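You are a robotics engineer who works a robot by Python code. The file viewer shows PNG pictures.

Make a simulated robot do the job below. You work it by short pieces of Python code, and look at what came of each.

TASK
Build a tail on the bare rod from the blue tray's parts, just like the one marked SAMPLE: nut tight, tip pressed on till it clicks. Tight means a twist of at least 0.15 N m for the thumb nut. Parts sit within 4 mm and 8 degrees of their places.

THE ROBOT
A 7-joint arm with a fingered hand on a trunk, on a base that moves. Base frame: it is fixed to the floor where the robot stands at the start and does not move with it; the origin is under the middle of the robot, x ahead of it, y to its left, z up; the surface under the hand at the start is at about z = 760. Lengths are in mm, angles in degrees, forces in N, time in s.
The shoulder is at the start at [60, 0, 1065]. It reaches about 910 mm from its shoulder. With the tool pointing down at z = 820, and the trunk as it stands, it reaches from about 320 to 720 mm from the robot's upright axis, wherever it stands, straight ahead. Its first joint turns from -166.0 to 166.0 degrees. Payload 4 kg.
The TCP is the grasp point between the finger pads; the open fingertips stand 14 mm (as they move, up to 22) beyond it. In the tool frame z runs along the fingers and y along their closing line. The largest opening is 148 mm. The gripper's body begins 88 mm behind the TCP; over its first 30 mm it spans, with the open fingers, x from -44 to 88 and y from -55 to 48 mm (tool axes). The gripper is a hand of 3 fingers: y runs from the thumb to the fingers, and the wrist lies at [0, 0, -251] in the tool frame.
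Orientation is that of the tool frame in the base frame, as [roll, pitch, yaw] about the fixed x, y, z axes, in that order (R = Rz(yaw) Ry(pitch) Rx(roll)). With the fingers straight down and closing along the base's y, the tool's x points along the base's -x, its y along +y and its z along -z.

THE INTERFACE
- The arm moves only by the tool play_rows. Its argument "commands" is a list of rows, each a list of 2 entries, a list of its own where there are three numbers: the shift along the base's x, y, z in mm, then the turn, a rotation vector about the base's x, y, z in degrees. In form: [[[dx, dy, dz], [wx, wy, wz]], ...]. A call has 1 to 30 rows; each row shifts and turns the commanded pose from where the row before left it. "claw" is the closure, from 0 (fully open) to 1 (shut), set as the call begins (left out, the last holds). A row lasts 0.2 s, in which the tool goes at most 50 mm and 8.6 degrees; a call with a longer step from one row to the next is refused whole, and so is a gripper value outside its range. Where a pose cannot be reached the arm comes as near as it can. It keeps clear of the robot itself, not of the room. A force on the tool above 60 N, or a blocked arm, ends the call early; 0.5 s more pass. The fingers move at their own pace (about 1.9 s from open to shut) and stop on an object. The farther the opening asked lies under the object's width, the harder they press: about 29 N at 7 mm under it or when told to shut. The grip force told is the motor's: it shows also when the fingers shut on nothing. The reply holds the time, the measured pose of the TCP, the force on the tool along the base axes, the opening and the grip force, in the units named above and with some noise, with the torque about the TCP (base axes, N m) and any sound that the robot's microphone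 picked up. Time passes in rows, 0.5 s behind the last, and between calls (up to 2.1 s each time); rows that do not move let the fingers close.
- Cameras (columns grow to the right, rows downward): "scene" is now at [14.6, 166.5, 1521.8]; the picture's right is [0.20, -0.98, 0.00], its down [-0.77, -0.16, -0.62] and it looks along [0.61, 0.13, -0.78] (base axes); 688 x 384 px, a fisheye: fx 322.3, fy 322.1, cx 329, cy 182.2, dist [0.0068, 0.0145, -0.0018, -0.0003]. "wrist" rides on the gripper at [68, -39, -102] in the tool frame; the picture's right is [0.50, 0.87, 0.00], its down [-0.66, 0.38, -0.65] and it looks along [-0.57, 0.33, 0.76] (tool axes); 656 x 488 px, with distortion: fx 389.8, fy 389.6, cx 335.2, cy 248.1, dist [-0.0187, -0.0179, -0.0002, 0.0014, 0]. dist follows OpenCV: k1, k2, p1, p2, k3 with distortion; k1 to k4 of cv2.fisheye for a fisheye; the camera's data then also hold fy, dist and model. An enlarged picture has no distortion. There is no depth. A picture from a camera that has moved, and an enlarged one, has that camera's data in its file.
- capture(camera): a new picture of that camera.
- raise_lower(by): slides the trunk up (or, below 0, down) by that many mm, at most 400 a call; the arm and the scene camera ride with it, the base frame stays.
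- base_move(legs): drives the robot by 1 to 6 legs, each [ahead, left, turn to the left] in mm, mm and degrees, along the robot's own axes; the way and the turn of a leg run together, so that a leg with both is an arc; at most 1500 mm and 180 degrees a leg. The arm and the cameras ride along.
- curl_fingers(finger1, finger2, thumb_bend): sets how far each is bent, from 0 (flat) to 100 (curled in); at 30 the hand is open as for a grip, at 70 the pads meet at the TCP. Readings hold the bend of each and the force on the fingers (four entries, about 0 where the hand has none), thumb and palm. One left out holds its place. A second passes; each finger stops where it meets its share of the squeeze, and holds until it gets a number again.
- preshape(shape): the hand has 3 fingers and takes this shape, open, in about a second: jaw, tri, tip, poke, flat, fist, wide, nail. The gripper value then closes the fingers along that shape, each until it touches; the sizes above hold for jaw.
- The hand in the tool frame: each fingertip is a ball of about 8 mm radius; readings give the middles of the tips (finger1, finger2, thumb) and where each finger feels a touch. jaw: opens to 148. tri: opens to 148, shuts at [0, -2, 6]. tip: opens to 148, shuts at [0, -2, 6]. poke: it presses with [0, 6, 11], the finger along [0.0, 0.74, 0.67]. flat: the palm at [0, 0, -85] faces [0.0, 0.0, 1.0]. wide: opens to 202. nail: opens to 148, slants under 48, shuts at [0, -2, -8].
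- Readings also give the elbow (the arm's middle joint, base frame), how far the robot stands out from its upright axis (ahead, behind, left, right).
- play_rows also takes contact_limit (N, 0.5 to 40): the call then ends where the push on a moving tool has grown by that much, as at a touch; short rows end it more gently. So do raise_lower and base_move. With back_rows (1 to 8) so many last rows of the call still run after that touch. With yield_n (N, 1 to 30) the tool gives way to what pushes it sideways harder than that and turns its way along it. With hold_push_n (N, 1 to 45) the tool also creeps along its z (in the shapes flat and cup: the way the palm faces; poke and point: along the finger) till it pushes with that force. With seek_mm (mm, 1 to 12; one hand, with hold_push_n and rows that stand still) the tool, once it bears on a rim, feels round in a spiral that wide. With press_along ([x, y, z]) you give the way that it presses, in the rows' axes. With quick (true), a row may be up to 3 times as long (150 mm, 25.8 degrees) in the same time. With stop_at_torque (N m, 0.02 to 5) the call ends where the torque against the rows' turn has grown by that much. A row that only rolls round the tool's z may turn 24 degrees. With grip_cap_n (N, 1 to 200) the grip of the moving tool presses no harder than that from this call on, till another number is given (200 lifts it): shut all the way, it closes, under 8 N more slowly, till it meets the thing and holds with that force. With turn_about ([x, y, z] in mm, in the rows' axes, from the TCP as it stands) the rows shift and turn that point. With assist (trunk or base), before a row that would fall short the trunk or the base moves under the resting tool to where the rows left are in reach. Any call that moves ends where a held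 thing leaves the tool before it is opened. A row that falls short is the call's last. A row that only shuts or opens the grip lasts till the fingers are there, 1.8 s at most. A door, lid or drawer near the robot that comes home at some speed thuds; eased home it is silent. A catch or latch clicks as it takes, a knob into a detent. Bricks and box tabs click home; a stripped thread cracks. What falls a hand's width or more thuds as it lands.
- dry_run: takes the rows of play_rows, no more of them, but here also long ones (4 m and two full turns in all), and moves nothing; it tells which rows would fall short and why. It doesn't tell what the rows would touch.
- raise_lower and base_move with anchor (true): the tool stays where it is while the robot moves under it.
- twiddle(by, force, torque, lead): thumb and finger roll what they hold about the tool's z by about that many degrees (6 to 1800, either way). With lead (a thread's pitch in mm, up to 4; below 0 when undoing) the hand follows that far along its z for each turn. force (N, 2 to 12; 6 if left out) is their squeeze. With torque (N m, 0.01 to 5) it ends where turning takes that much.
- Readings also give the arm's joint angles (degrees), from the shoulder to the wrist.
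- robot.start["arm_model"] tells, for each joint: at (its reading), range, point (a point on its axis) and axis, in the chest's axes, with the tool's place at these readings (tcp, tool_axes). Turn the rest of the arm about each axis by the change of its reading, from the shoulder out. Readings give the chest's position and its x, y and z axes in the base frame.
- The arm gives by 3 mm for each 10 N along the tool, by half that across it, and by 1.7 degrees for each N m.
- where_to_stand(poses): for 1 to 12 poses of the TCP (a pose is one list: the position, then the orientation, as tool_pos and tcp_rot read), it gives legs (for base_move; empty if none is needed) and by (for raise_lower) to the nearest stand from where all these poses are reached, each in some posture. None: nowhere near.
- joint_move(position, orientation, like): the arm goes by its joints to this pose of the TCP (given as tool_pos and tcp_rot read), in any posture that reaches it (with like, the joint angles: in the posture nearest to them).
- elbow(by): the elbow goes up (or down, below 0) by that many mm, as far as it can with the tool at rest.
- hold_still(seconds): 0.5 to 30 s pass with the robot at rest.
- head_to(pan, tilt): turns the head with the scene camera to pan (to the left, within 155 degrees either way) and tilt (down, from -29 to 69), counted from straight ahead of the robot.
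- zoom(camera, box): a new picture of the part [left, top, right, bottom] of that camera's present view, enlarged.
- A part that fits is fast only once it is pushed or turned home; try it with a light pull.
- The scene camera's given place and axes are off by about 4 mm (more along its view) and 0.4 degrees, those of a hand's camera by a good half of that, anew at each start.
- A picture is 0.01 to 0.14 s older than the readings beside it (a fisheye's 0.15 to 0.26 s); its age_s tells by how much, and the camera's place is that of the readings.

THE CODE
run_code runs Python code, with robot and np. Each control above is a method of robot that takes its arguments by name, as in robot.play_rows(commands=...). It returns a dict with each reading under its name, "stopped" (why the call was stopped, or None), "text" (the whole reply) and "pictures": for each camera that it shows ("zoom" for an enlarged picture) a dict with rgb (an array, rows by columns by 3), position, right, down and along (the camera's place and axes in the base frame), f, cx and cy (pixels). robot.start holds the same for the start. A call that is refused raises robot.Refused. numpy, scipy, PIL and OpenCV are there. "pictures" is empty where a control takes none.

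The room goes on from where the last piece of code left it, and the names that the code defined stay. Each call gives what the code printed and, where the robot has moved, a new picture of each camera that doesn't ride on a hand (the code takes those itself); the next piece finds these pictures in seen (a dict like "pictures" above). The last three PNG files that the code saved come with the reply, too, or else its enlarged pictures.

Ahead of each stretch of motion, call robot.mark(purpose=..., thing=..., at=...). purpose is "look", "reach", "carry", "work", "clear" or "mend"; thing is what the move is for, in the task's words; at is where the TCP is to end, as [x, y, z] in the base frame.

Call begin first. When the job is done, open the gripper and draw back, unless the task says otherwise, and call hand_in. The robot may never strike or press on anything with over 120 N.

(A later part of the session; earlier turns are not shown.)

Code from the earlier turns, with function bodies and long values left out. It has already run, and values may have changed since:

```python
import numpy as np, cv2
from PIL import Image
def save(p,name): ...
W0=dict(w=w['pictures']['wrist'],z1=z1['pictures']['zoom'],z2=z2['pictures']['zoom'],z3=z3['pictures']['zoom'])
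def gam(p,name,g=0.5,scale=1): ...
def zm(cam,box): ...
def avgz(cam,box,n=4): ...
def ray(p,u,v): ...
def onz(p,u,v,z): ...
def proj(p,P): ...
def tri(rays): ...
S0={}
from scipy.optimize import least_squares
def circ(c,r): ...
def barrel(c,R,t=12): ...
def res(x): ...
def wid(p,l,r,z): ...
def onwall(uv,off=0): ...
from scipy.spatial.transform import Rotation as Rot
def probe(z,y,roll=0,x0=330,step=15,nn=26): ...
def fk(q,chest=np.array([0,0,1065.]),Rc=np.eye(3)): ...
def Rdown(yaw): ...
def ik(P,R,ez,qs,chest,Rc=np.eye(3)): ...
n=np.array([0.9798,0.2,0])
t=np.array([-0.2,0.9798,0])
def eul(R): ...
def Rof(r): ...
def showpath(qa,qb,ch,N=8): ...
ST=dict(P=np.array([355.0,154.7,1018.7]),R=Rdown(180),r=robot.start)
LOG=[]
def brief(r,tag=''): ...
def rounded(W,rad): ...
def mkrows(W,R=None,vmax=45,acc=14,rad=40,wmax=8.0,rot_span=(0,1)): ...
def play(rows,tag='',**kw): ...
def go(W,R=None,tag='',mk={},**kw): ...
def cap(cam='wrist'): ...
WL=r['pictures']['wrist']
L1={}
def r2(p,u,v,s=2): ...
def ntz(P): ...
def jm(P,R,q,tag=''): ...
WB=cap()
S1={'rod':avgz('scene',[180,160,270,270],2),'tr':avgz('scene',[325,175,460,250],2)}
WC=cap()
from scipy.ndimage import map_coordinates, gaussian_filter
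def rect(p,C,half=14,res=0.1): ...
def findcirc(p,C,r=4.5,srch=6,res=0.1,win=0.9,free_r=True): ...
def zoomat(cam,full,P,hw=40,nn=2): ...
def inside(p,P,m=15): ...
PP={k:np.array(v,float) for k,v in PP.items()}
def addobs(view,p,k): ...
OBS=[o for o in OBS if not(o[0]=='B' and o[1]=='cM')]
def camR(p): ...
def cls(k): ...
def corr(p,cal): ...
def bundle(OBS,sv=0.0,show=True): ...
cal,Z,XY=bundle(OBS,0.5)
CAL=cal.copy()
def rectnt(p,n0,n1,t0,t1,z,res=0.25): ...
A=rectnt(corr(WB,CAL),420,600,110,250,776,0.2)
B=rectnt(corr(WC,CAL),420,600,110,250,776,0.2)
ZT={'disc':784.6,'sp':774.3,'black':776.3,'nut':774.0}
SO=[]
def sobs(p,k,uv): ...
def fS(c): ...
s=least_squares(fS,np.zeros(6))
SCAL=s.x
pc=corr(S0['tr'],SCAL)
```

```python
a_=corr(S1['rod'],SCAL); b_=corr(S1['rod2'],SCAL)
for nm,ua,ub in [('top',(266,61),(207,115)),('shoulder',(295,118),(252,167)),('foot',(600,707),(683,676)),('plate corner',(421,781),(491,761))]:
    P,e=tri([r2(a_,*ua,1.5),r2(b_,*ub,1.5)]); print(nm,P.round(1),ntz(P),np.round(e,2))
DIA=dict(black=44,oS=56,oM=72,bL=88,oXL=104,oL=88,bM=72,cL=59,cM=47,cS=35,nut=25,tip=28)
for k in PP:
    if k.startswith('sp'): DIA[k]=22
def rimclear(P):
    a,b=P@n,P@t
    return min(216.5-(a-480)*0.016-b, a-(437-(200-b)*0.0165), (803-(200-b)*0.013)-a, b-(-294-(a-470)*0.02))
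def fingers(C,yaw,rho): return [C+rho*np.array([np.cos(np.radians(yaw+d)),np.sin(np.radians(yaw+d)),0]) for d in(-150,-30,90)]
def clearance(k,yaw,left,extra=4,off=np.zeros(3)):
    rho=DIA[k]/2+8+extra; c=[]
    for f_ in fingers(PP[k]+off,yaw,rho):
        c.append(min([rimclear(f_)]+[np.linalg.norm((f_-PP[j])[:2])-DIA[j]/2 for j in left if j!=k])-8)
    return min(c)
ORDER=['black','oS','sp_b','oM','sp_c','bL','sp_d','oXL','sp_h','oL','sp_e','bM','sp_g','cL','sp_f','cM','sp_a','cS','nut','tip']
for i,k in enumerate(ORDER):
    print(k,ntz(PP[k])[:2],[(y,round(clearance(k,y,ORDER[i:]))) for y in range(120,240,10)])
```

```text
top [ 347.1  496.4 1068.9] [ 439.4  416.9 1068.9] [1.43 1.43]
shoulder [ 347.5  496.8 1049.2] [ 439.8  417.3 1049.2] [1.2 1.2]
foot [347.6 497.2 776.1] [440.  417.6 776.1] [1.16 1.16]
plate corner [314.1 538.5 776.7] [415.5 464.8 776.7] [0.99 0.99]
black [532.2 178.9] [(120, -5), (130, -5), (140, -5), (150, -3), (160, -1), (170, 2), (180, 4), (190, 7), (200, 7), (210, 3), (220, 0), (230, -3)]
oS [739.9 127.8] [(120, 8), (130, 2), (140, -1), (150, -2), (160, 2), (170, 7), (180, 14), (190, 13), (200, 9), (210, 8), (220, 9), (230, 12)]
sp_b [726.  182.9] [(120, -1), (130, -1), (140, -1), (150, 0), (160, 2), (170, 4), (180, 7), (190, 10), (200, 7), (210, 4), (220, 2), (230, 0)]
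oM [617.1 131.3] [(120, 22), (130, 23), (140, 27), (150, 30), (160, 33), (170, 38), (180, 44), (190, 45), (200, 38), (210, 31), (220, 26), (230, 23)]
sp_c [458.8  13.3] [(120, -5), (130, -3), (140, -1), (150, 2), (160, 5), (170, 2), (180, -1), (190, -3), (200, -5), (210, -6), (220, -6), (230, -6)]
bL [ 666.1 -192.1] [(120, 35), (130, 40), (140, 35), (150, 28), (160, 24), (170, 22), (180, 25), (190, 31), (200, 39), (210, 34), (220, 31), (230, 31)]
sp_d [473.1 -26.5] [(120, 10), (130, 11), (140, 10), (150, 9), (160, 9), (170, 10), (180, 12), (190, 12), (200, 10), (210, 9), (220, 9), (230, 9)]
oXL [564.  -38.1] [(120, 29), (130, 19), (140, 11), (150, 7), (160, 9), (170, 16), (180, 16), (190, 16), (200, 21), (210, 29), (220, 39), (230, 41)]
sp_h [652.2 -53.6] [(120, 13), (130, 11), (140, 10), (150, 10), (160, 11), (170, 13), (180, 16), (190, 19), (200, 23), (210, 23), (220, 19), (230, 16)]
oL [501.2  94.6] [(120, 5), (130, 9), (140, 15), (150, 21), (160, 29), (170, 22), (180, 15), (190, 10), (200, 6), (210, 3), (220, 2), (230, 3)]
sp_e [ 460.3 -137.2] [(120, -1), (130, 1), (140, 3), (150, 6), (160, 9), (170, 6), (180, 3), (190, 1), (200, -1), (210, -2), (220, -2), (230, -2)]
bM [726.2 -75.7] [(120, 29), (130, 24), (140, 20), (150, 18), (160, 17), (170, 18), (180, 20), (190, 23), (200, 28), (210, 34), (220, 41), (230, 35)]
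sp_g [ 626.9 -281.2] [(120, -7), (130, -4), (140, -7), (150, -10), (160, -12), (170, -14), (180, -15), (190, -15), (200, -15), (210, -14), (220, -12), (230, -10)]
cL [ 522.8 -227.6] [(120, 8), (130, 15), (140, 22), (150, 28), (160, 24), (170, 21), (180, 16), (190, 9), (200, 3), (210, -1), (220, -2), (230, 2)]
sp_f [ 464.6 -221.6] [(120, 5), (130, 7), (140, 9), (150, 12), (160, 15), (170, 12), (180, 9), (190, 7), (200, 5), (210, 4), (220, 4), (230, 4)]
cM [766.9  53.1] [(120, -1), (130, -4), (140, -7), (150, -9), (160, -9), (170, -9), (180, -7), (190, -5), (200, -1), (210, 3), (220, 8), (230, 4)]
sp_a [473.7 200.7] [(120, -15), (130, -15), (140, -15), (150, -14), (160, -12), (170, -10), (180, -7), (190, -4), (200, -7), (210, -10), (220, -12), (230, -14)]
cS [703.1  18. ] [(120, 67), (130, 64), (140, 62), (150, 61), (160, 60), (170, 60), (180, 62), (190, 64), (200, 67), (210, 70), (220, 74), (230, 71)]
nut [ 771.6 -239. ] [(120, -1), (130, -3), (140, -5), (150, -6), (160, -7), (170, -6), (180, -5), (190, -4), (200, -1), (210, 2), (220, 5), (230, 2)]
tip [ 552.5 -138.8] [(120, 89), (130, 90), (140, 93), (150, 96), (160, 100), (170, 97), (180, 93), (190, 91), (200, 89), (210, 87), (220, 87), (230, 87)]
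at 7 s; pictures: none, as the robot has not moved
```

```python
ROD=np.array([347.3,496.7,1069.])
ST['R']=Rdown(162)
robot.mark(purpose='reach',thing='black ring',at=[485.7,281.7,779])
r=go([[485.7,281.7,800]],Rdown(195),'hover',mk=dict(wmax=7.5),claw=0.63); print(r['text'])
WD=cap(); gam(WD,'z1.png',0.7,1.5)
z=zoomat('wrist',WD,PP['black'],70); OBSn=len(OBS); addobs('D',z,'black')
print(findcirc(corr(z,CAL),PP['black']))
```

```text
hover t 8.7 pos [485.6, 282.0, 797.8] cmd [485.7, 281.7, 800.0] rot [-179.7, -0.2, -165.0] F [0.4, 0.3, -0.2] gap 55.9 grip 0.0 elb n,t,z 492 -141 1059 chest z 1057.6   
t: 8.7
tool_pos: [485.6, 282.0, 797.8]
tcp_rot: [-179.7, -0.2, -165.0]
ft_force: [0.4, 0.3, -0.2]
wrist_torque: [-0.02, 0.02, -0.02]
finger_gap: 55.9
gripper_force: 0.0
shape: jaw
bend: [58.0, 57.0, 54.0]
finger forces: [0.0, 0.1, 0.1, 0.0, 0.0, 0.0]
fingertips: [[26.6, 15.3, 5.4], [-27.3, 16.5, 5.1], [-0.4, -37.9, 6.1]]
joint angles: [8.1, 89.9, 88.6, 108.7, -90.2, 88.9, -4.3]
elbow: [510.3, -40.1, 1059.3]
joints allow a turn about the tool's z of: [180.0, -160.0]
trunk travel left (down, up): [-495.0, 95.0]
robot x, y, heading: [110.4, -28.5, -0.2]
stands out: [462.0, 327.0, 369.0, 293.0]
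chest position: [111.2, -29.7, 1057.6]
chest axes: [[1.0, 0.0, -0.0001], [0.0, 1.0, -0.0001], [0.0001, 0.0001, 1.0]]
head pan, tilt: [11.7, 51.7]
D black [486.25 283.68 776.3 ] 4.54 0.029
(array([488.0679016 , 283.87744617, 776.3       ]), np.float64(4.497694240167098), 0.028266252038954498)
at 9 s; pictures: scene, z1.png
```

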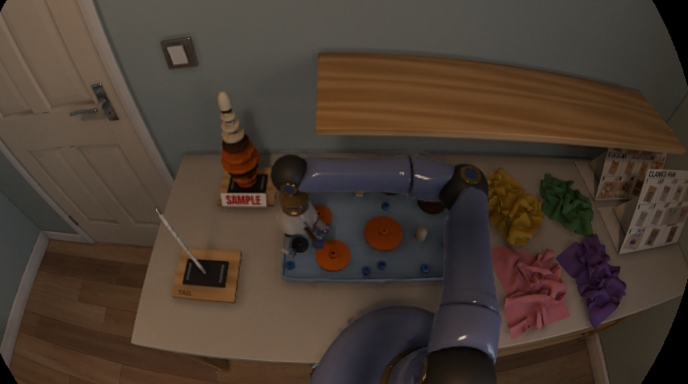

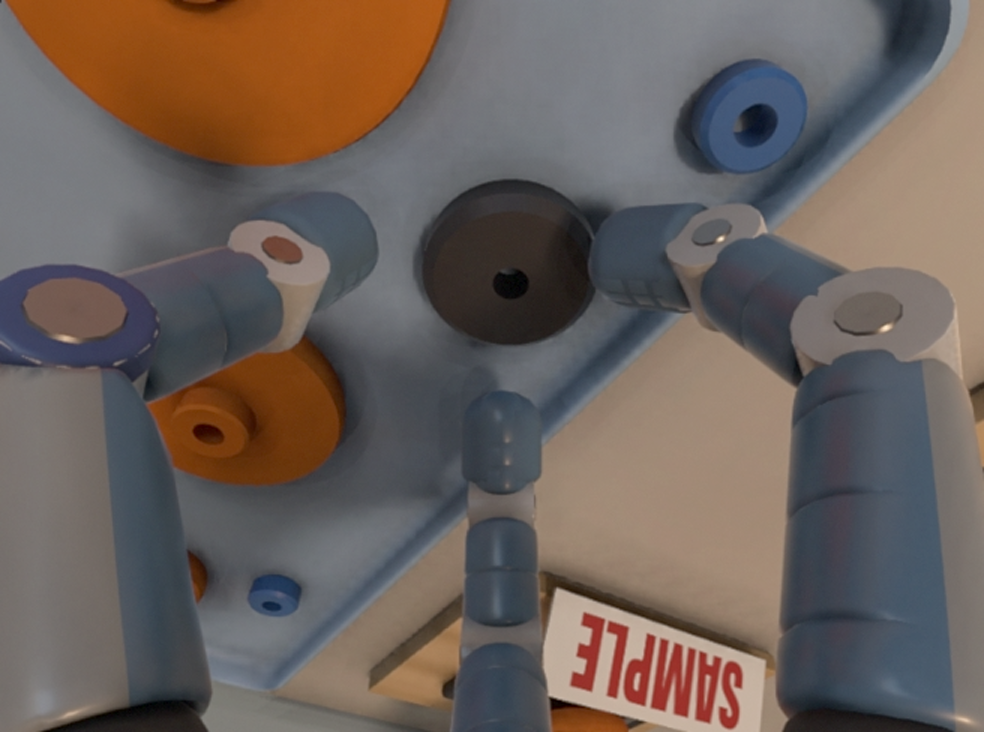

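```python
for k in ('sp_a','oM','sp_b'): addobs('D',zoomat('wrist',WD,PP[k],55),k)
def bundle(OBS,sv=0.5,sr=0.05,show=True):
    ks=sorted({o[1] for o in OBS}); cs=sorted({cls(k) for k in ks}); vs=sorted({o[0] for o in OBS})
    dirs=[];Rs=[]
    for v,k,p,P in OBS:
        R=camR(p); Rs.append(R); d=R.T@(P-p['position']); dirs.append(d/np.linalg.norm(d))
    def unpack(x):
        return x[:6],dict(zip(cs,x[6:6+len(cs)])),dict(zip(ks,x[6+len(cs):6+len(cs)+2*len(ks)].reshape(-1,2))),dict(zip(vs,x[6+len(cs)+2*len(ks):].reshape(-1,6)))
    def f(x):
        cal,Z,XY,V=unpack(x); r=[]
        dR={v:Rot.from_rotvec(cal[3:]+V[v][3:]*sr,degrees=True).as_matrix() for v in vs}
        for (v,k,p,P),d,R in zip(OBS,dirs,Rs):
            o=p['position']+R@cal[:3]+V[v][:3]*sv; Q=(R@dR[v]).T@(np.r_[XY[k],Z[cls(k)]]-o)
            e=(Q-d*(Q@d)); r+=list(e/(0.03+np.linalg.norm(Q)*2e-4))
        return np.r_[r,cal[:3]/1.6,cal[3:]/0.2,np.concatenate(list(V.values()))]
    x0=np.r_[np.zeros(6),[ZT[c] for c in cs],np.concatenate([PP[k][:2] for k in ks]),np.zeros(6*len(vs))]
    s=least_squares(f,x0); cal,Z,XY,V=unpack(s.x)
    sd=np.sqrt(np.diag(np.linalg.inv(s.jac.T@s.jac)))
    if show:
        print('cal',cal.round(2),'sd',sd[:6].round(2),{k:round(float(v),2) for k,v in Z.items()},'rms',np.sqrt(np.mean(s.fun[:3*len(OBS)]**2)*1.5).round(2)); print({k:np.r_[v[:3]*sv,v[3:]*sr].round(2).tolist() for k,v in V.items()})
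    return cal,Z,XY,V
for sv,sr in((0.05,0.01),(0.5,0.01),(0.5,0.1)):
    cal,Z,XY,V=bundle(OBS,sv,sr); print(XY['black'].round(1))
for tag,rd,Pc in LOG:
    print(tag,rd['tool_pos'],rd['tcp_rot'],fk(np.array(rd['joint angles']),np.array(rd['chest position']),np.array(rd['chest axes']).T)[0].round(1))
for nm,p,rd in [('0',W0['w'],robot.start),('L',WL,LOG[0][1]),('B',WB,LOG[1][1]),('C',WC,LOG[2][1]),('D',WD,LOG[3][1])]:
    R=Rof(rd); print(nm,(R.T@(p['position']-np.array(rd['tool_pos']))).round(1),Rot.from_matrix(R.T@camR(p)).as_euler('xyz',degrees=True).round(2))
```

```text
D sp_a [423.09 293.19 774.3 ] 4.55 0.028
D oM [581.27 253.87 784.6 ] 4.55 0.002
D sp_b [679.03 328.35 774.3 ] 4.55 0.001
cal [ 2.4   1.44  0.53 -0.37 -0.09  0.26] sd [0.19 0.3  0.27 0.02 0.02 0.03] {'black': 780.18, 'disc': 788.18, 'sp': 778.09} rms 1.63
{'0': [0.17, 0.09, 0.07, -0.05, -0.01, -0.01], 'B': [-0.04, 0.12, -0.16, 0.04, 0.03, 0.0], 'C': [-0.05, -0.09, 0.16, -0.01, -0.01, -0.02], 'D': [-0.08, -0.09, -0.1, 0.02, -0.0, 0.01], 'L': [-0.01, -0.02, 0.03, -0.0, -0.02, 0.02]}
[484.7 285.4]
cal [ 1.51  1.09  1.99 -0.04 -0.19  0.27] sd [0.83 0.97 0.94 0.04 0.07 0.07] {'black': 777.28, 'disc': 785.53, 'sp': 775.16} rms 0.61
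{'0': [1.07, 0.81, 0.36, -0.0, 0.0, -0.0], 'B': [-0.28, 0.4, -0.38, -0.01, -0.0, 0.01], 'C': [-0.19, -0.31, 0.42, 0.0, 0.01, -0.01], 'D': [-0.65, -0.75, -1.02, 0.0, -0.0, 0.0], 'L': [0.05, -0.15, 0.62, 0.0, -0.01, 0.01]}
[485.2 284.1]
cal [ 1.05  1.27  2.17 -0.08 -0.06  0.22] sd [0.88 0.99 0.99 0.07 0.11 0.11] {'black': 777.14, 'disc': 785.22, 'sp': 775.11} rms 0.28
{'0': [0.83, 0.56, 0.14, -0.06, -0.06, -0.03], 'B': [-0.31, 0.15, -0.59, -0.06, 0.07, 0.08], 'C': [-0.08, -0.07, 0.57, 0.02, 0.03, -0.06], 'D': [-0.49, -0.52, -0.74, 0.08, -0.04, -0.02], 'L': [0.05, -0.12, 0.63, 0.0, -0.01, 0.09]}
[485.8 284.4]
look [383.6, 226.5, 1003.2] [166.7, 20.2, 145.3] [ 383.5  226.5 1004.1]
pre [356.7, 309.4, 850.3] [179.9, 0.1, 162.0] [355.8 308.4 847.9]
base [466.7, 279.4, 851.2] [-180.0, 0.1, 162.0] [468.  279.8 850.6]
hover [485.6, 282.0, 797.8] [-179.7, -0.2, -165.0] [485.5 282.1 798.9]
0 [  68.7  -39.7 -100.1] [-4.077e+01  2.000e-02  5.992e+01]
L [  66.   -39.5 -101. ] [-40.78   0.14  59.85]
B [  67.2  -38.8 -101.8] [-40.64  -0.12  60.08]
C [  66.6  -38.3 -100.2] [-40.7    0.07  59.99]
D [  66.3  -39.4 -103.3] [-4.090e+01 -6.000e-02  6.004e+01]
at 9 s; pictures: 185_zoom.png, 186_zoom.png, 187_zoom.png
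```

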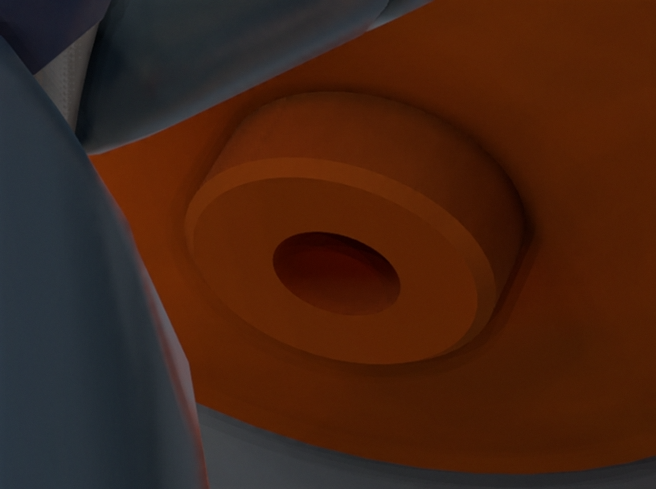

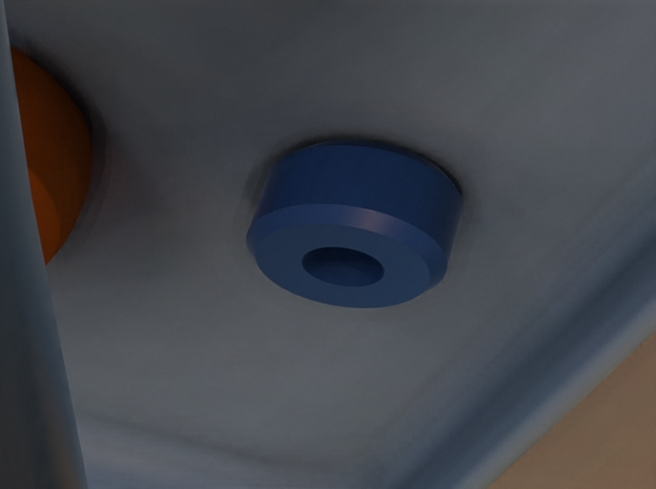

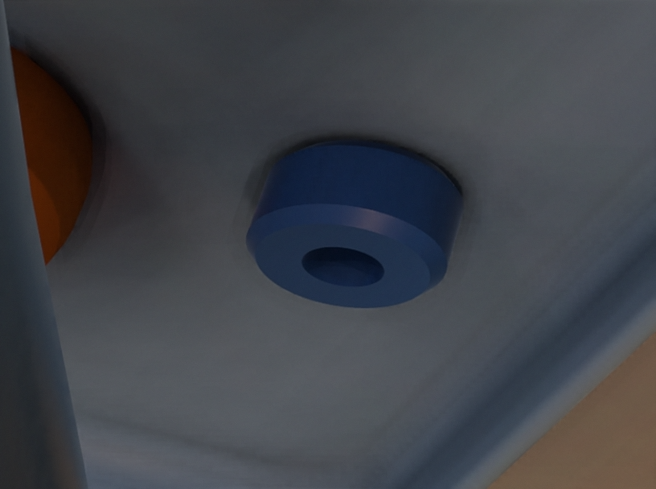

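```python
cal,Z,XY,V=bundle(OBS,0.7,0.1); CAL=cal.copy()
for k in XY: PP[k]=np.r_[XY[k],Z[cls(k)]]
ZT.update({k:float(v) for k,v in Z.items()})
MR0=Rot.from_euler('xyz',[-40.76,0.0,59.98],degrees=True).as_matrix(); MP0=np.array([67.4,-39.1,-101.6])
MP=MP0+MR0@CAL[:3]; MR=MR0@Rot.from_rotvec(CAL[3:],degrees=True).as_matrix(); print(MP)
def cf(p,P=None,R=None):
    P=ST['P'] if P is None else P; R=ST['R'] if R is None else R
    q=dict(p); q['position']=P+R@MP; M=R@MR; q['right'],q['down'],q['along']=M[:,0],M[:,1],M[:,2]; return q
def circum(tips):
    T=np.array(tips); A=2*(T[1:,:2]-T[0,:2]); b=(T[1:,:2]**2).sum(1)-(T[0,:2]**2).sum(); c=np.linalg.solve(A,b)
    return c,np.linalg.norm(T[0,:2]-c),T[:,2].mean()
zb=[o[2] for o in OBS if o[0]=='D' and o[1]=='black'][0]
P,rr,q=findcirc(cf(zb),PP['black']); print(P,rr,q,PP['black'])
c,rho,tz=circum(ST['r']['fingertips']); print(c,rho,tz)
T=P-ST['R']@np.r_[c,0]; T[2]=785
rows=mkrows([[T[0],T[1],795],T],vmax=5,acc=3,rad=3)+[[[0,0,-1],[0,0,0]]]*12
r=play(rows,'down',contact_limit=2); print(r['text'])
```

```text
cal [ 0.92  1.09  1.97 -0.04 -0.06  0.2 ] sd [1.03 1.13 1.12 0.07 0.11 0.12] {'black': 777.06, 'disc': 785.16, 'sp': 775.04} rms 0.22
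{'0': [1.03, 0.66, 0.26, -0.03, -0.05, -0.03], 'B': [-0.37, 0.15, -0.74, -0.08, 0.05, 0.08], 'C': [-0.12, -0.1, 0.52, 0.03, 0.02, -0.06], 'D': [-0.72, -0.49, -0.87, 0.06, -0.02, -0.01], 'L': [0.18, -0.21, 0.82, 0.01, -0.01, 0.08]}
[  66.0336601   -37.24752696 -100.8153568 ]
[485.34484568 285.09594641 777.05845997] 4.5104736881461225 0.028055322795218274 [485.36665119 284.11849654 777.05845997]
[-0.79852477 -4.24623743] 33.656122133615746 5.533333333333334
down t 11.6 pos [483.5, 290.5, 779.0] cmd [483.5, 290.5, 779.0] rot [-179.8, 0.1, -165.1] F [0.4, 0.5, 1.7] gap 53.9 grip 0.0 elb n,t,z 490 -133 1050 chest z 1057.6 STOP: stopped in row 12: the force on the tool changed by as much as was asked; the commanded pose now lies on the row's line, as far along as the tool got 
t: 11.6
tool_pos: [483.5, 290.5, 779.0]
tcp_rot: [-179.8, 0.1, -165.1]
ft_force: [0.4, 0.5, 1.7]
wrist_torque: [0.06, -0.03, 0.0]
finger_gap: 53.9
gripper_force: 0.0
shape: jaw
bend: [56.0, 55.0, 56.0]
finger forces: [0.0, 2.1, 0.1, 0.0, 0.0, 0.0]
fingertips: [[29.4, 17.6, 5.3], [-29.8, 16.6, 6.7], [0.1, -35.4, 6.1]]
touch: [-, [-29.4, 17.7, 15.0], -]
joint angles: [6.7, 90.8, 86.2, 107.6, -91.9, 86.8, -3.9]
elbow: [507.2, -32.7, 1050.0]
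joints allow a turn about the tool's z of: [180.0, -160.0]
trunk travel left (down, up): [-493.0, 97.0]
robot x, y, heading: [110.4, -28.5, -0.2]
stands out: [462.0, 327.0, 377.0, 293.0]
chest position: [111.1, -29.8, 1057.6]
chest axes: [[1.0, 0.0, 0.0], [0.0, 1.0, 0.0], [0.0, 0.0, 1.0]]
head pan, tilt: [11.7, 51.7]
stopped in row 12: the force on the tool changed by as much as was asked; the commanded pose now lies on the row's line, as far along as the tool got
at 12 s; pictures: scene
```

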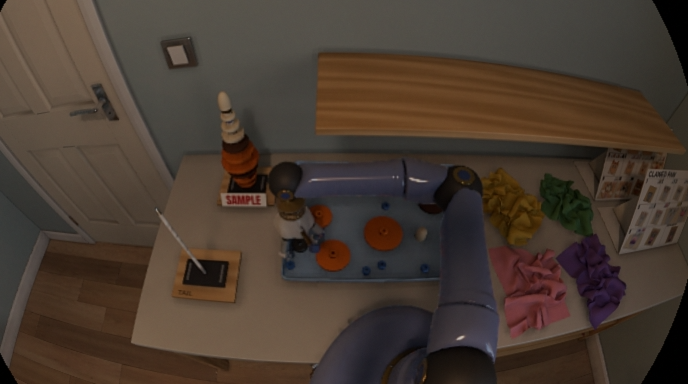

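```python
def intool(k,ztool,r_=4.5,guess=(0,0),srch=6,hw=60,save_=None):
    # find a hole in the tool frame, on the plane z=ztool; returns tool x,y and the radius seen
    full=cap(); Rv=Rdown(180); f_=cf(full,np.zeros(3),Rv); C=Rv@np.array([guess[0],guess[1],ztool])
    z=zoomat('wrist',f_,C,hw); z=cf(z,np.zeros(3),Rv)
    if save_: gam(z,save_,0.6)
    P,rr,q=findcirc(z,C,r_,srch); return Rv.T@P,rr,q,z
P,rr,q,z=intool('black',2.0,hw=90,save_='z1.png'); print(P,rr,q)
```

```text
[ 1.4965271  -5.43482922  2.        ] 4.416674549391274 0.028434381477192794
at 12 s; pictures: z1.png
```

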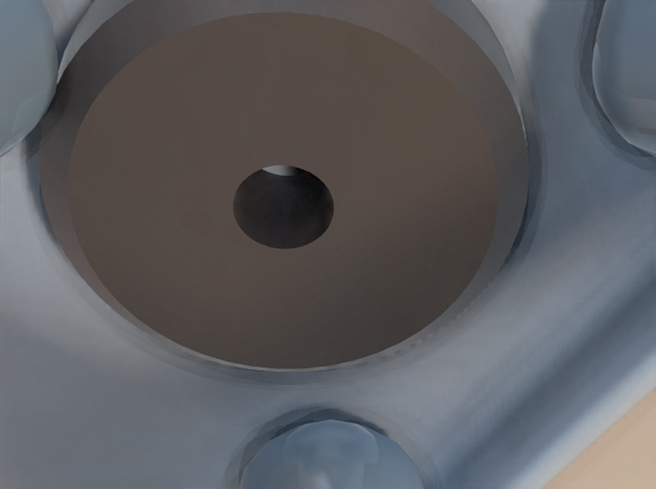

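```python
d=ST['R']@np.array([0.7,-4.5,-0.7])
r=play([[d.tolist(),[0,0,0]]]+[[[0,0,0],[0,0,0]]]*4,'grip',claw=1.0,grip_cap_n=7); print(r['text'])
print(circum(r['fingertips']))
P,rr,q,z=intool('black',3.5,hw=110,save_='z1.png'); print(P,rr,q)
```

```text
grip t 12.8 pos [485.1, 285.3, 778.2] cmd [484.0, 286.0, 779.7] rot [-179.7, 0.0, -165.1] F [-0.1, 0.7, 1.0] gap 38.5 grip 7.3 elb n,t,z 496 -142 1050 chest z 1057.5   
t: 12.8
tool_pos: [485.1, 285.3, 778.2]
tcp_rot: [-179.7, 0.0, -165.1]
ft_force: [-0.1, 0.7, 1.0]
mean force: [0.03, -0.07, 1.46]
wrist_torque: [0.03, 0.03, 0.02]
finger_gap: 38.5
gripper_force: 7.3
shape: jaw
bend: [59.0, 60.0, 60.0]
finger forces: [6.1, 6.8, 0.0, 0.0, 6.4, 0.1]
fingertips: [[25.2, 15.3, 5.9], [-23.7, 13.5, 6.5], [-0.5, -26.0, 5.1]]
touch: [[18.5, 12.0, 6.7], [-18.5, 10.3, 5.7], [1.4, -19.9, 5.8]]
joint angles: [7.5, 90.7, 86.1, 108.3, -91.8, 86.7, -4.0]
elbow: [514.5, -39.8, 1049.7]
joints allow a turn about the tool's z of: [180.0, -160.0]
trunk travel left (down, up): [-493.0, 97.0]
robot x, y, heading: [110.4, -28.5, -0.2]
stands out: [462.0, 327.0, 369.0, 293.0]
chest position: [111.2, -29.7, 1057.5]
chest axes: [[1.0, 0.0, -0.0001], [0.0, 1.0, -0.0001], [0.0001, 0.0001, 1.0]]
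head pan, tilt: [11.7, 51.7]
(array([1.22209967, 1.57462563]), np.float64(27.62834786689779), np.float64(5.833333333333333))
[-0.71256277  2.0362138   3.5       ] 4.49143964415743 0.02891222653985981
at 13 s; pictures: scene, z1.png
```

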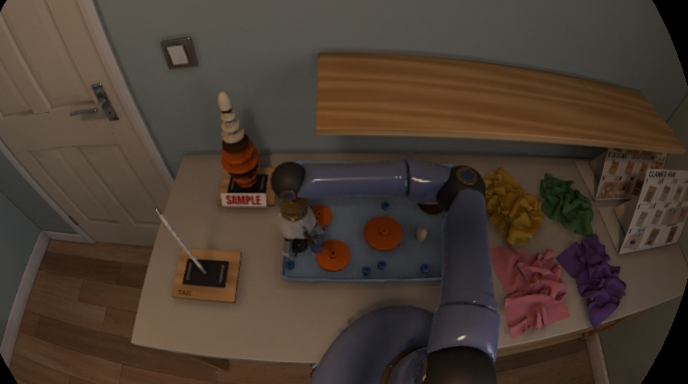

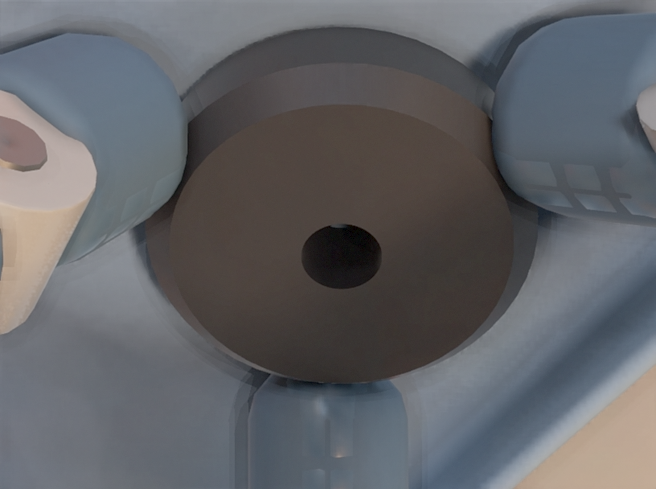

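```python
def NT(a,b,z): return a*n+b*t+np.array([0,0,z])
def az(a): return np.array([np.cos(np.radians(a)),np.sin(np.radians(a)),0])
H1=ROD+10*az(30); H1[2]=1120
W=[ST['P']+[0,0,70],NT(480,235,1000),NT(455,320,1125),H1]
rows=mkrows(W,Rdown(180),rad=[45,90,60],rot_span=(0.1,0.9)); print(len(rows)); print(robot.dry_run(commands=rows)['text'])
robot.mark(purpose='carry',thing='black ring',at=[347,497,1000])
r=play(rows,'carry'); print(r['text'])
WE=cap(); gam(WE,'z1.png',0.7,1.5)
zs=zm('scene',[130,170,200,240]); gam(zs,'z2.png',0.6)
```

```text
14
every row is in reach
fingertips at the last pose, as now bent (base frame): [[331.0, 516.0, 1114.0], [380.0, 514.0, 1114.0], [356.0, 475.0, 1114.0]]
carry t 16.1 pos [354.4, 500.5, 1119.8] cmd [356.0, 501.7, 1120.0] rot [-179.7, -0.1, -179.8] F [0.0, 0.2, 0.2] gap 38.5 grip 7.2 elb n,t,z 371 126 1253 chest z 1064.9   
t: 16.1
tool_pos: [354.4, 500.5, 1119.8]
tcp_rot: [-179.7, -0.1, -179.8]
ft_force: [0.0, 0.2, 0.2]
wrist_torque: [0.01, 0.01, 0.02]
finger_gap: 38.5
gripper_force: 7.2
shape: jaw
bend: [59.0, 60.0, 60.0]
finger forces: [6.0, 6.5, 0.0, 0.1, 6.4, 0.0]
fingertips: [[25.2, 13.4, 5.8], [-22.7, 13.4, 6.7], [-0.5, -26.0, 5.1]]
touch: [[19.4, 11.7, 6.4], [-19.3, 10.7, 6.4], [0.8, -20.5, 6.2]]
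joint angles: [-46.7, 54.7, 78.4, 44.0, -56.9, 107.8, 2.1]
elbow: [337.9, 197.2, 1253.0]
joints allow a turn about the tool's z of: [180.0, -170.0]
trunk travel left (down, up): [-500.0, 90.0]
robot x, y, heading: [110.4, -28.5, -0.2]
stands out: [317.0, 327.0, 579.0, 293.0]
chest position: [111.2, -29.5, 1064.9]
chest axes: [[1.0, 0.0, 0.0], [0.0, 1.0, -0.0002], [0.0, 0.0002, 1.0]]
head pan, tilt: [11.7, 51.7]
at 16 s; pictures: scene, z1.png, z2.png
```

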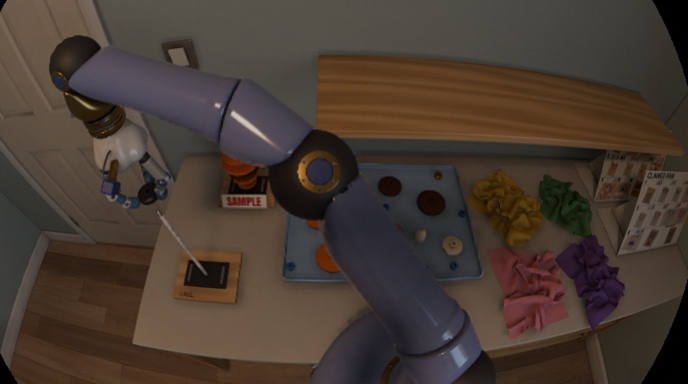

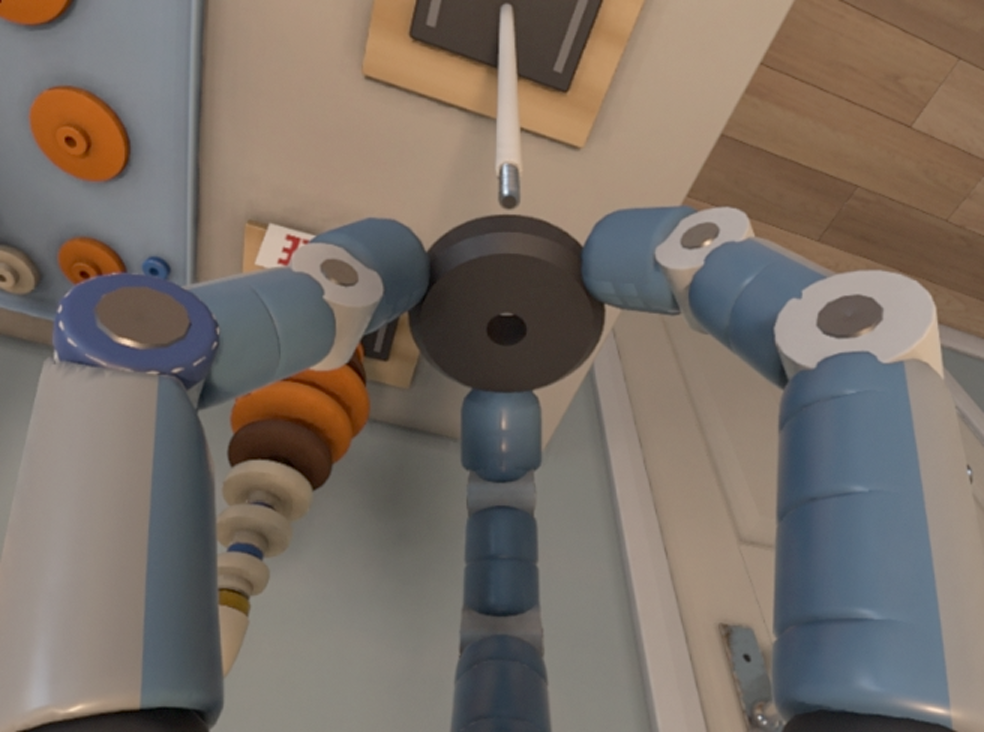

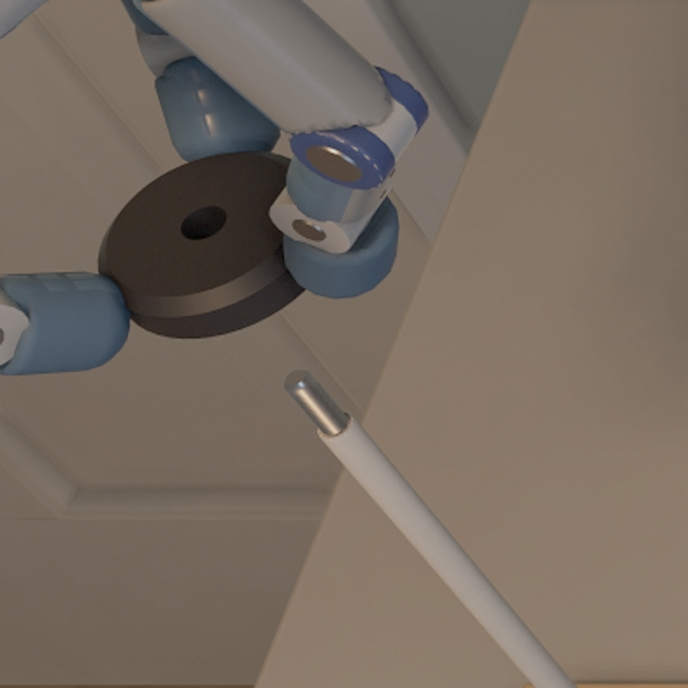

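```python
E1={}
E1['rodtop']=avgz('wrist',[285,62,394,143],3); gam(E1['rodtop'],'z1.png',0.7,2)
E1['rodfoot']=avgz('wrist',[285,0,394,81],3); gam(E1['rodfoot'],'z2.png',0.7,1.5)
E1['sc']=avgz('scene',[130,175,185,235],3); gam(E1['sc'],'z3.png',0.6,1.5)
print(E1['rodtop']['f'],E1['sc']['f'])
P,rr,q,z=intool('black',3.5,hw=80); print(P,rr,q); E1['ring']=z
Rv=Rdown(180)
for r_ in (18.0,): print(findcirc(z,Rv@P,r_,1.0,win=1.5))
```

```text
2324.6 2566.5
[-0.81551024  2.19642465  3.5       ] 4.500921186599046 0.028669780146015178
(array([ 0.84538619,  2.24520984, -3.5       ]), np.float64(19.210236017346787), 0.0835058715525534)
at 16 s; pictures: z1.png, z2.png, z3.png
```

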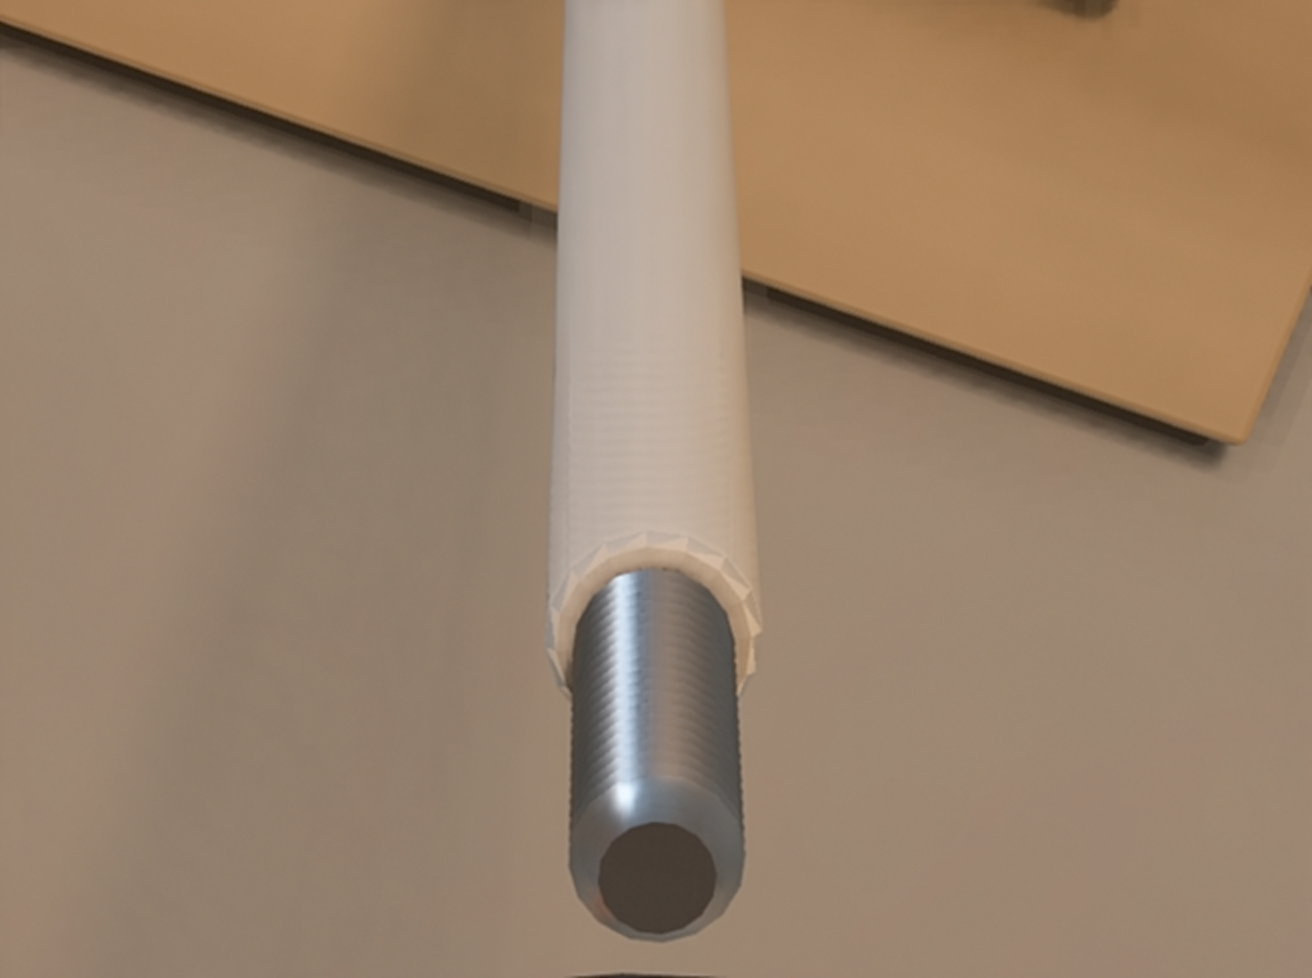

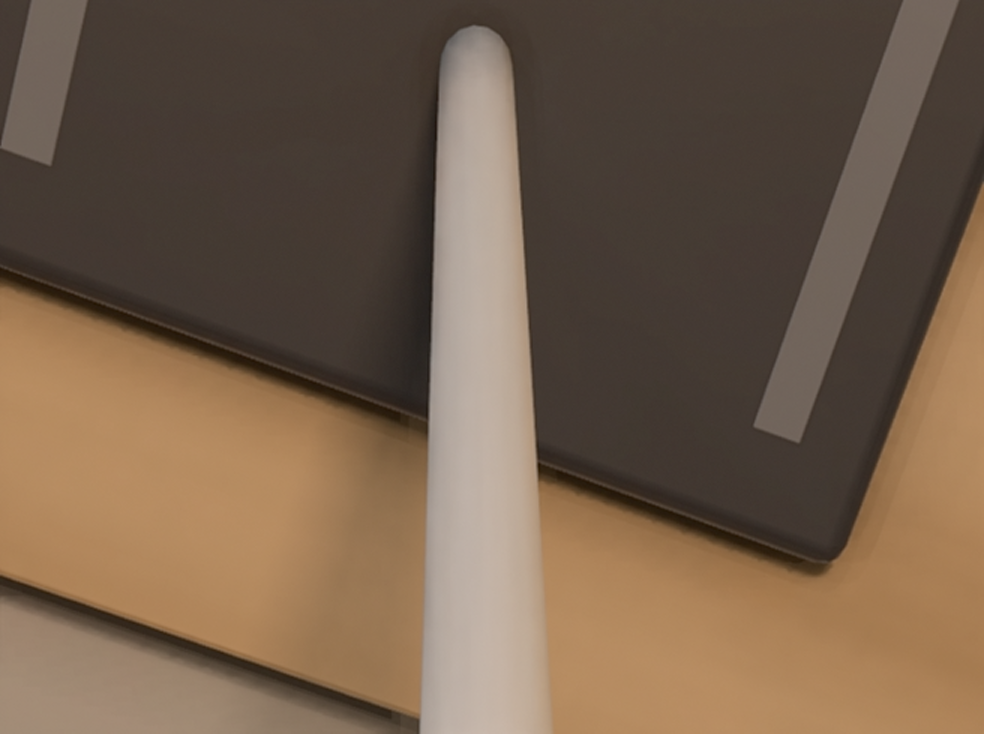

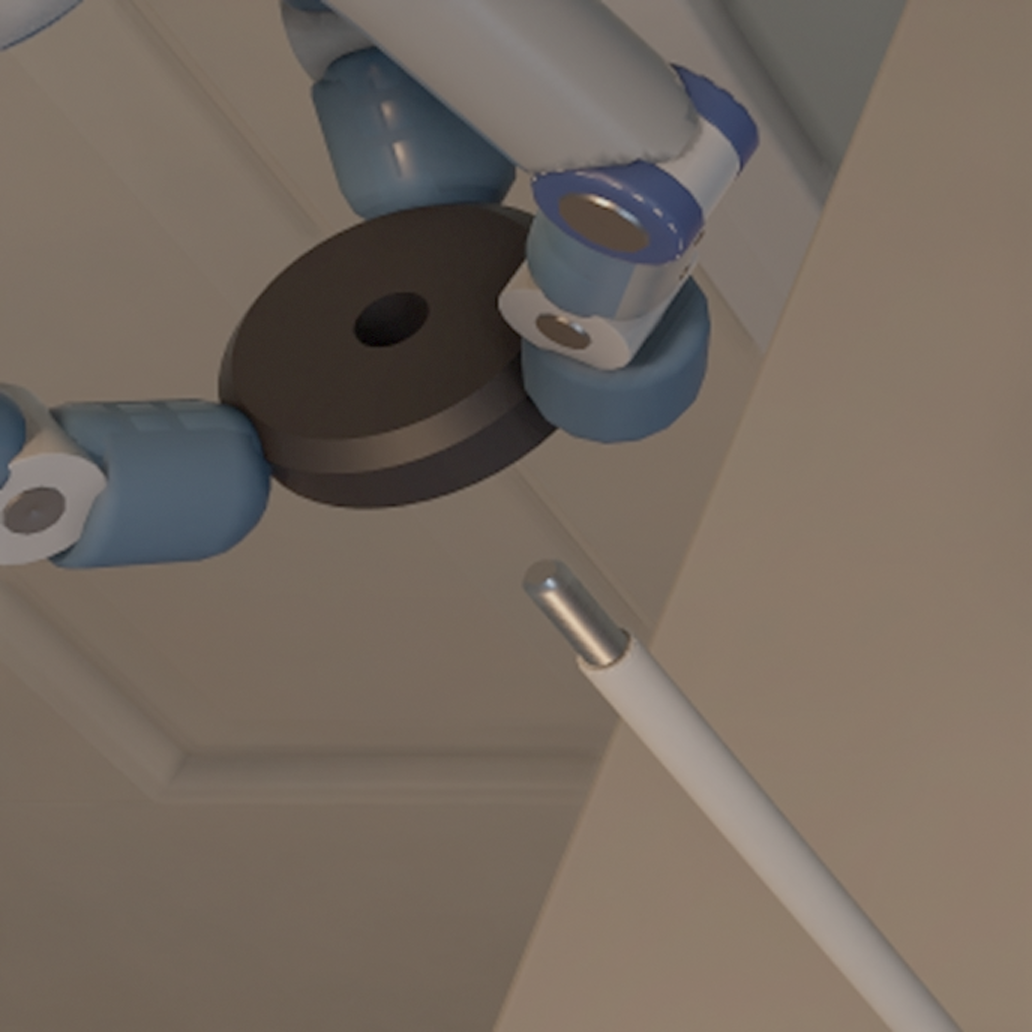

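```python
Hole=ST['P']+ST['R']@np.array([-0.82,2.2,3.5]); print('hole',Hole)
sc_=corr(E1['sc'],SCAL)
Ph,rr,q=findcirc(sc_,Hole,srch=6); print('scene hole',Ph,rr,q,(proj(sc_,Ph)[0]+.5)*1.5-.5)
sc2=dict(sc_); sc2['position']=sc_['position']+(Hole-Ph)
wt=cf(E1['rodtop'])
P,e=tri([r2(wt,657.5,877.5),r2(sc2,543,572,1.5)]); print('top tri',P,e)
for z_ in (1067,1069,1071):
    Pt,rr,q=findcirc(wt,onz(wt,657.5/2,877.5/2,z_),r=2.0,srch=1,res=0.05,win=0.4); print(z_,Pt,rr,q)
def rodedges(p,C,z0,z1,r_=4,N=40):
    im=gaussian_filter(np.asarray(p['rgb'],float),(1,1,0)); out=[]
    v=C[:2]-p['position'][:2]; v/=np.linalg.norm(v); lat=np.array([-v[1],v[0],0])
    for z_ in np.linspace(z0,z1,N):
        s_=np.arange(-r_-2,r_+2,0.01); Q=np.array([C[0],C[1],z_])+s_[:,None]*lat; uv=proj(p,Q)
        if uv.min()<2 or uv[:,1].max()>im.shape[0]-2: continue
        pr=np.stack([map_coordinates(im[...,k],[uv[:,1],uv[:,0]],order=3) for k in range(3)],1); g=np.linalg.norm(np.gradient(pr,axis=0),axis=1)
        i=np.argmax(g*(s_<-r_+1.5)); j=np.argmax(g*(s_>r_-1.5)); out.append((z_,s_[i],s_[j]))
    return np.array(out),lat,np.linalg.norm(C[:2]-p['position'][:2])
o,lat,D=rodedges(wt,Pt,1040,990,N=8); print(D,np.c_[o,o[:,2]-o[:,1],(o[:,2]+o[:,1])/2].round(2))
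wf=cf(E1['rodfoot']); o,lat,D=rodedges(wf,Pt,980,800,N=8); print(D,np.c_[o,o[:,2]-o[:,1],(o[:,2]+o[:,1])/2].round(2))
print('foot',onz(wf,476/1.5,25/1.5,776)+4*az(30), 'cam',wf['position'])
```

```text
hole [ 356.78025404  503.9        1116.5       ]
scene hole [ 356.60614958  500.34743968 1116.5       ] 4.454271663878095 0.029776311324482663 [391.02577612 319.02250897]
top tri [ 348.34765373  500.30751959 1070.4491524 ] [0.1468575565032209, 0.14685755650328813]
1067 [ 349.87563443  501.1048182  1067.        ] 2.0503057227029946 0.011418278548671168
1069 [ 349.09987586  500.62388529 1069.        ] 2.027120393855231 0.012626525505949893
1071 [ 348.31803358  500.15085583 1071.        ] 1.9957881275138218 0.012207265627806718
68.43927788005932 [[ 1.04000e+03 -3.90000e+00  4.14000e+00  8.04000e+00  1.20000e-01]
 [ 1.03286e+03 -3.86000e+00  4.15000e+00  8.01000e+00  1.40000e-01]
 [ 1.02571e+03 -3.82000e+00  4.17000e+00  7.99000e+00  1.70000e-01]
 [ 1.01857e+03 -3.79000e+00  4.20000e+00  7.99000e+00  2.00000e-01]
 [ 1.01143e+03 -3.81000e+00  4.26000e+00  8.07000e+00  2.20000e-01]
 [ 1.00429e+03 -3.82000e+00  4.25000e+00  8.07000e+00  2.10000e-01]
 [ 9.97140e+02 -3.77000e+00  4.25000e+00  8.02000e+00  2.40000e-01]
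 [ 9.90000e+02 -3.75000e+00  4.25000e+00  8.00000e+00  2.50000e-01]]
68.43927788005932 [[ 9.8000e+02 -3.7100e+00  4.2700e+00  7.9800e+00  2.8000e-01]
 [ 9.5429e+02 -3.6400e+00  4.3800e+00  8.0200e+00  3.7000e-01]
 [ 9.2857e+02 -3.6100e+00  4.5000e+00  8.1100e+00  4.4000e-01]
 [ 9.0286e+02 -3.5200e+00  4.5700e+00  8.0900e+00  5.2000e-01]
 [ 8.7714e+02 -3.4500e+00  4.6500e+00  8.1000e+00  6.0000e-01]
 [ 8.5143e+02 -3.3900e+00  4.7000e+00  8.0900e+00  6.5000e-01]
 [ 8.2571e+02 -3.2900e+00  4.7600e+00  8.0500e+00  7.3000e-01]
 [ 8.0000e+02 -3.2000e+00  4.8400e+00  8.0400e+00  8.2000e-01]]
foot [348.32517238 501.28982827 776.        ] cam [ 289.92659394  464.45247304 1220.8153568 ]
at 16 s; pictures: none, as the robot has not moved
```

```python
np.set_printoptions(suppress=True,linewidth=160)
ROD=np.array([348.35,500.27,1070.6])
def rodxy(z0,z1,C=None,nn=3,sv=None,r_=4.01):
    C=(ROD if C is None else C).copy(); full=cf(cap())
    uv=proj(full,[[C[0],C[1],z0],[C[0],C[1],z1]]); u,v=uv.mean(0); hh=max(41,abs(uv[0,1]-uv[1,1])/2+6); v=max(v,hh); hw=hh*656/488
    p=cf(avgz('wrist',[float(u-hw),float(v-hh),float(u+hw),float(v+hh)],nn))
    if sv: gam(p,sv,0.7)
    for it in range(3):
        o,lat,D=rodedges(p,C,z0,z1,N=40); w=o[:,2]-o[:,1]; m=(o[:,2]+o[:,1])/2; ok=np.abs(w-np.median(w))<0.2
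        wm=w[ok].mean(); mm=np.median(m[ok]); cam=p['position']
        v_=(C+mm*lat-cam)[:2]; v_/=np.linalg.norm(v_); C[:2]=cam[:2]+v_*D*(2*r_/wm)
    return C,int(ok.sum()),round(float(w[ok].std()),3)
def scene_lat(Hole,z0,z1,sv=None,r_=4.5):
    full=corr(cap('scene'),SCAL); p=corr(zoomat('scene',full,Hole-[0,0,25],32,3),SCAL)
    if sv: gam(p,sv,0.6)
    Ph,rr,q=findcirc(p,Hole+[0,-3.5,0],r_,srch=3); p=dict(p); p['position']=p['position']+(Hole-Ph)
    C=ROD.copy()
    for it in range(2):
        o,lat,D=rodedges(p,C,z0,z1,N=30); m=np.median((o[:,2]+o[:,1])/2); C=C+m*lat
    return (C-Hole)@lat,lat,round(rr,2),q
HT=np.array([-0.82,2.2,3.5])
T=ROD-ST['R']@HT; T[2]=1092
r=go([[T[0],T[1],1106],T],tag='over',mk=dict(vmax=12,acc=6,rad=8))
Hole=ST['P']+ST['R']@HT
C,k,sd=rodxy(1020,980,sv='z1.png'); print('rod',C,k,sd,'rod-hole',(C-Hole)[:2])
l,lat,rr,q=scene_lat(Hole,1045,1025,'z2.png'); print('scene lateral',l,'wrist gives',(C-Hole)@lat,rr,q)
```

```text
over t 17.3 pos [346.8, 497.0, 1090.7] cmd [347.5, 498.1, 1092.0] rot [-179.8, 0.0, -179.8] F [-0.3, 0.2, 0.4] gap 38.5 grip 7.0 elb n,t,z 386 109 1252 chest z 1064.8   
rod [ 347.13527889  500.00490411 1070.6       ] 40 0.034 rod-hole [-1.21472111 -0.26509589]
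scene lateral 1.484991330178618 wrist gives 0.9001466770900012 4.47 0.02890100907592874
at 17 s; pictures: scene, z1.png, z2.png
```

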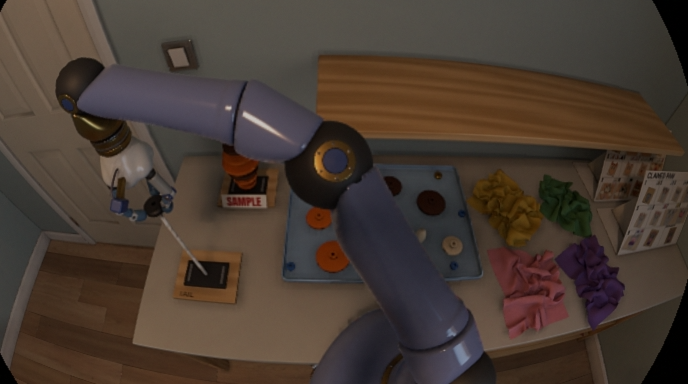

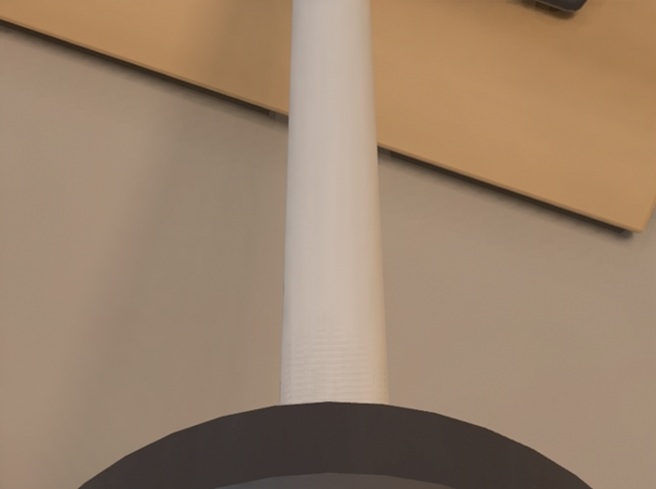

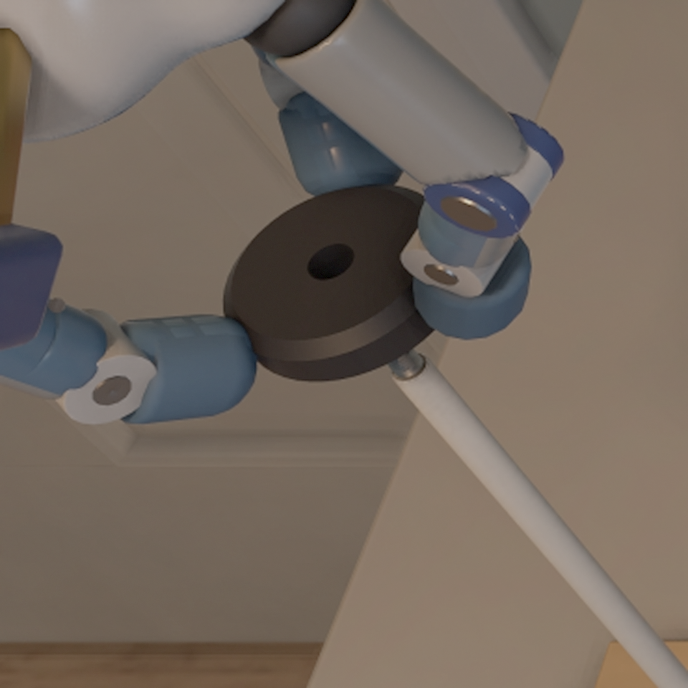

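```python
C,k,sd=rodxy(1020,980); print('rod',C,k,sd,'rod-hole',(C-Hole)[:2])
l,lat,rr,q=scene_lat(Hole,1045,1025,'z2.png'); print('scene lateral',l,'wrist gives',(C-Hole)@lat,rr,q,lat)
print(intool('black',3.5,hw=80)[:3])
```

```text
rod [ 347.14126658  500.00847839 1070.6       ] 40 0.035 rod-hole [-1.20873342 -0.26152161]
scene lateral 1.4874912404799598 wrist gives 0.896892994653345 4.47 0.029178564197814616 [-0.85442559  0.51957378  0.        ]
(array([-0.81501292,  2.20470668,  3.5       ]), np.float64(4.497352172693259), 0.027911460595961834)
at 17 s; pictures: z2.png
```

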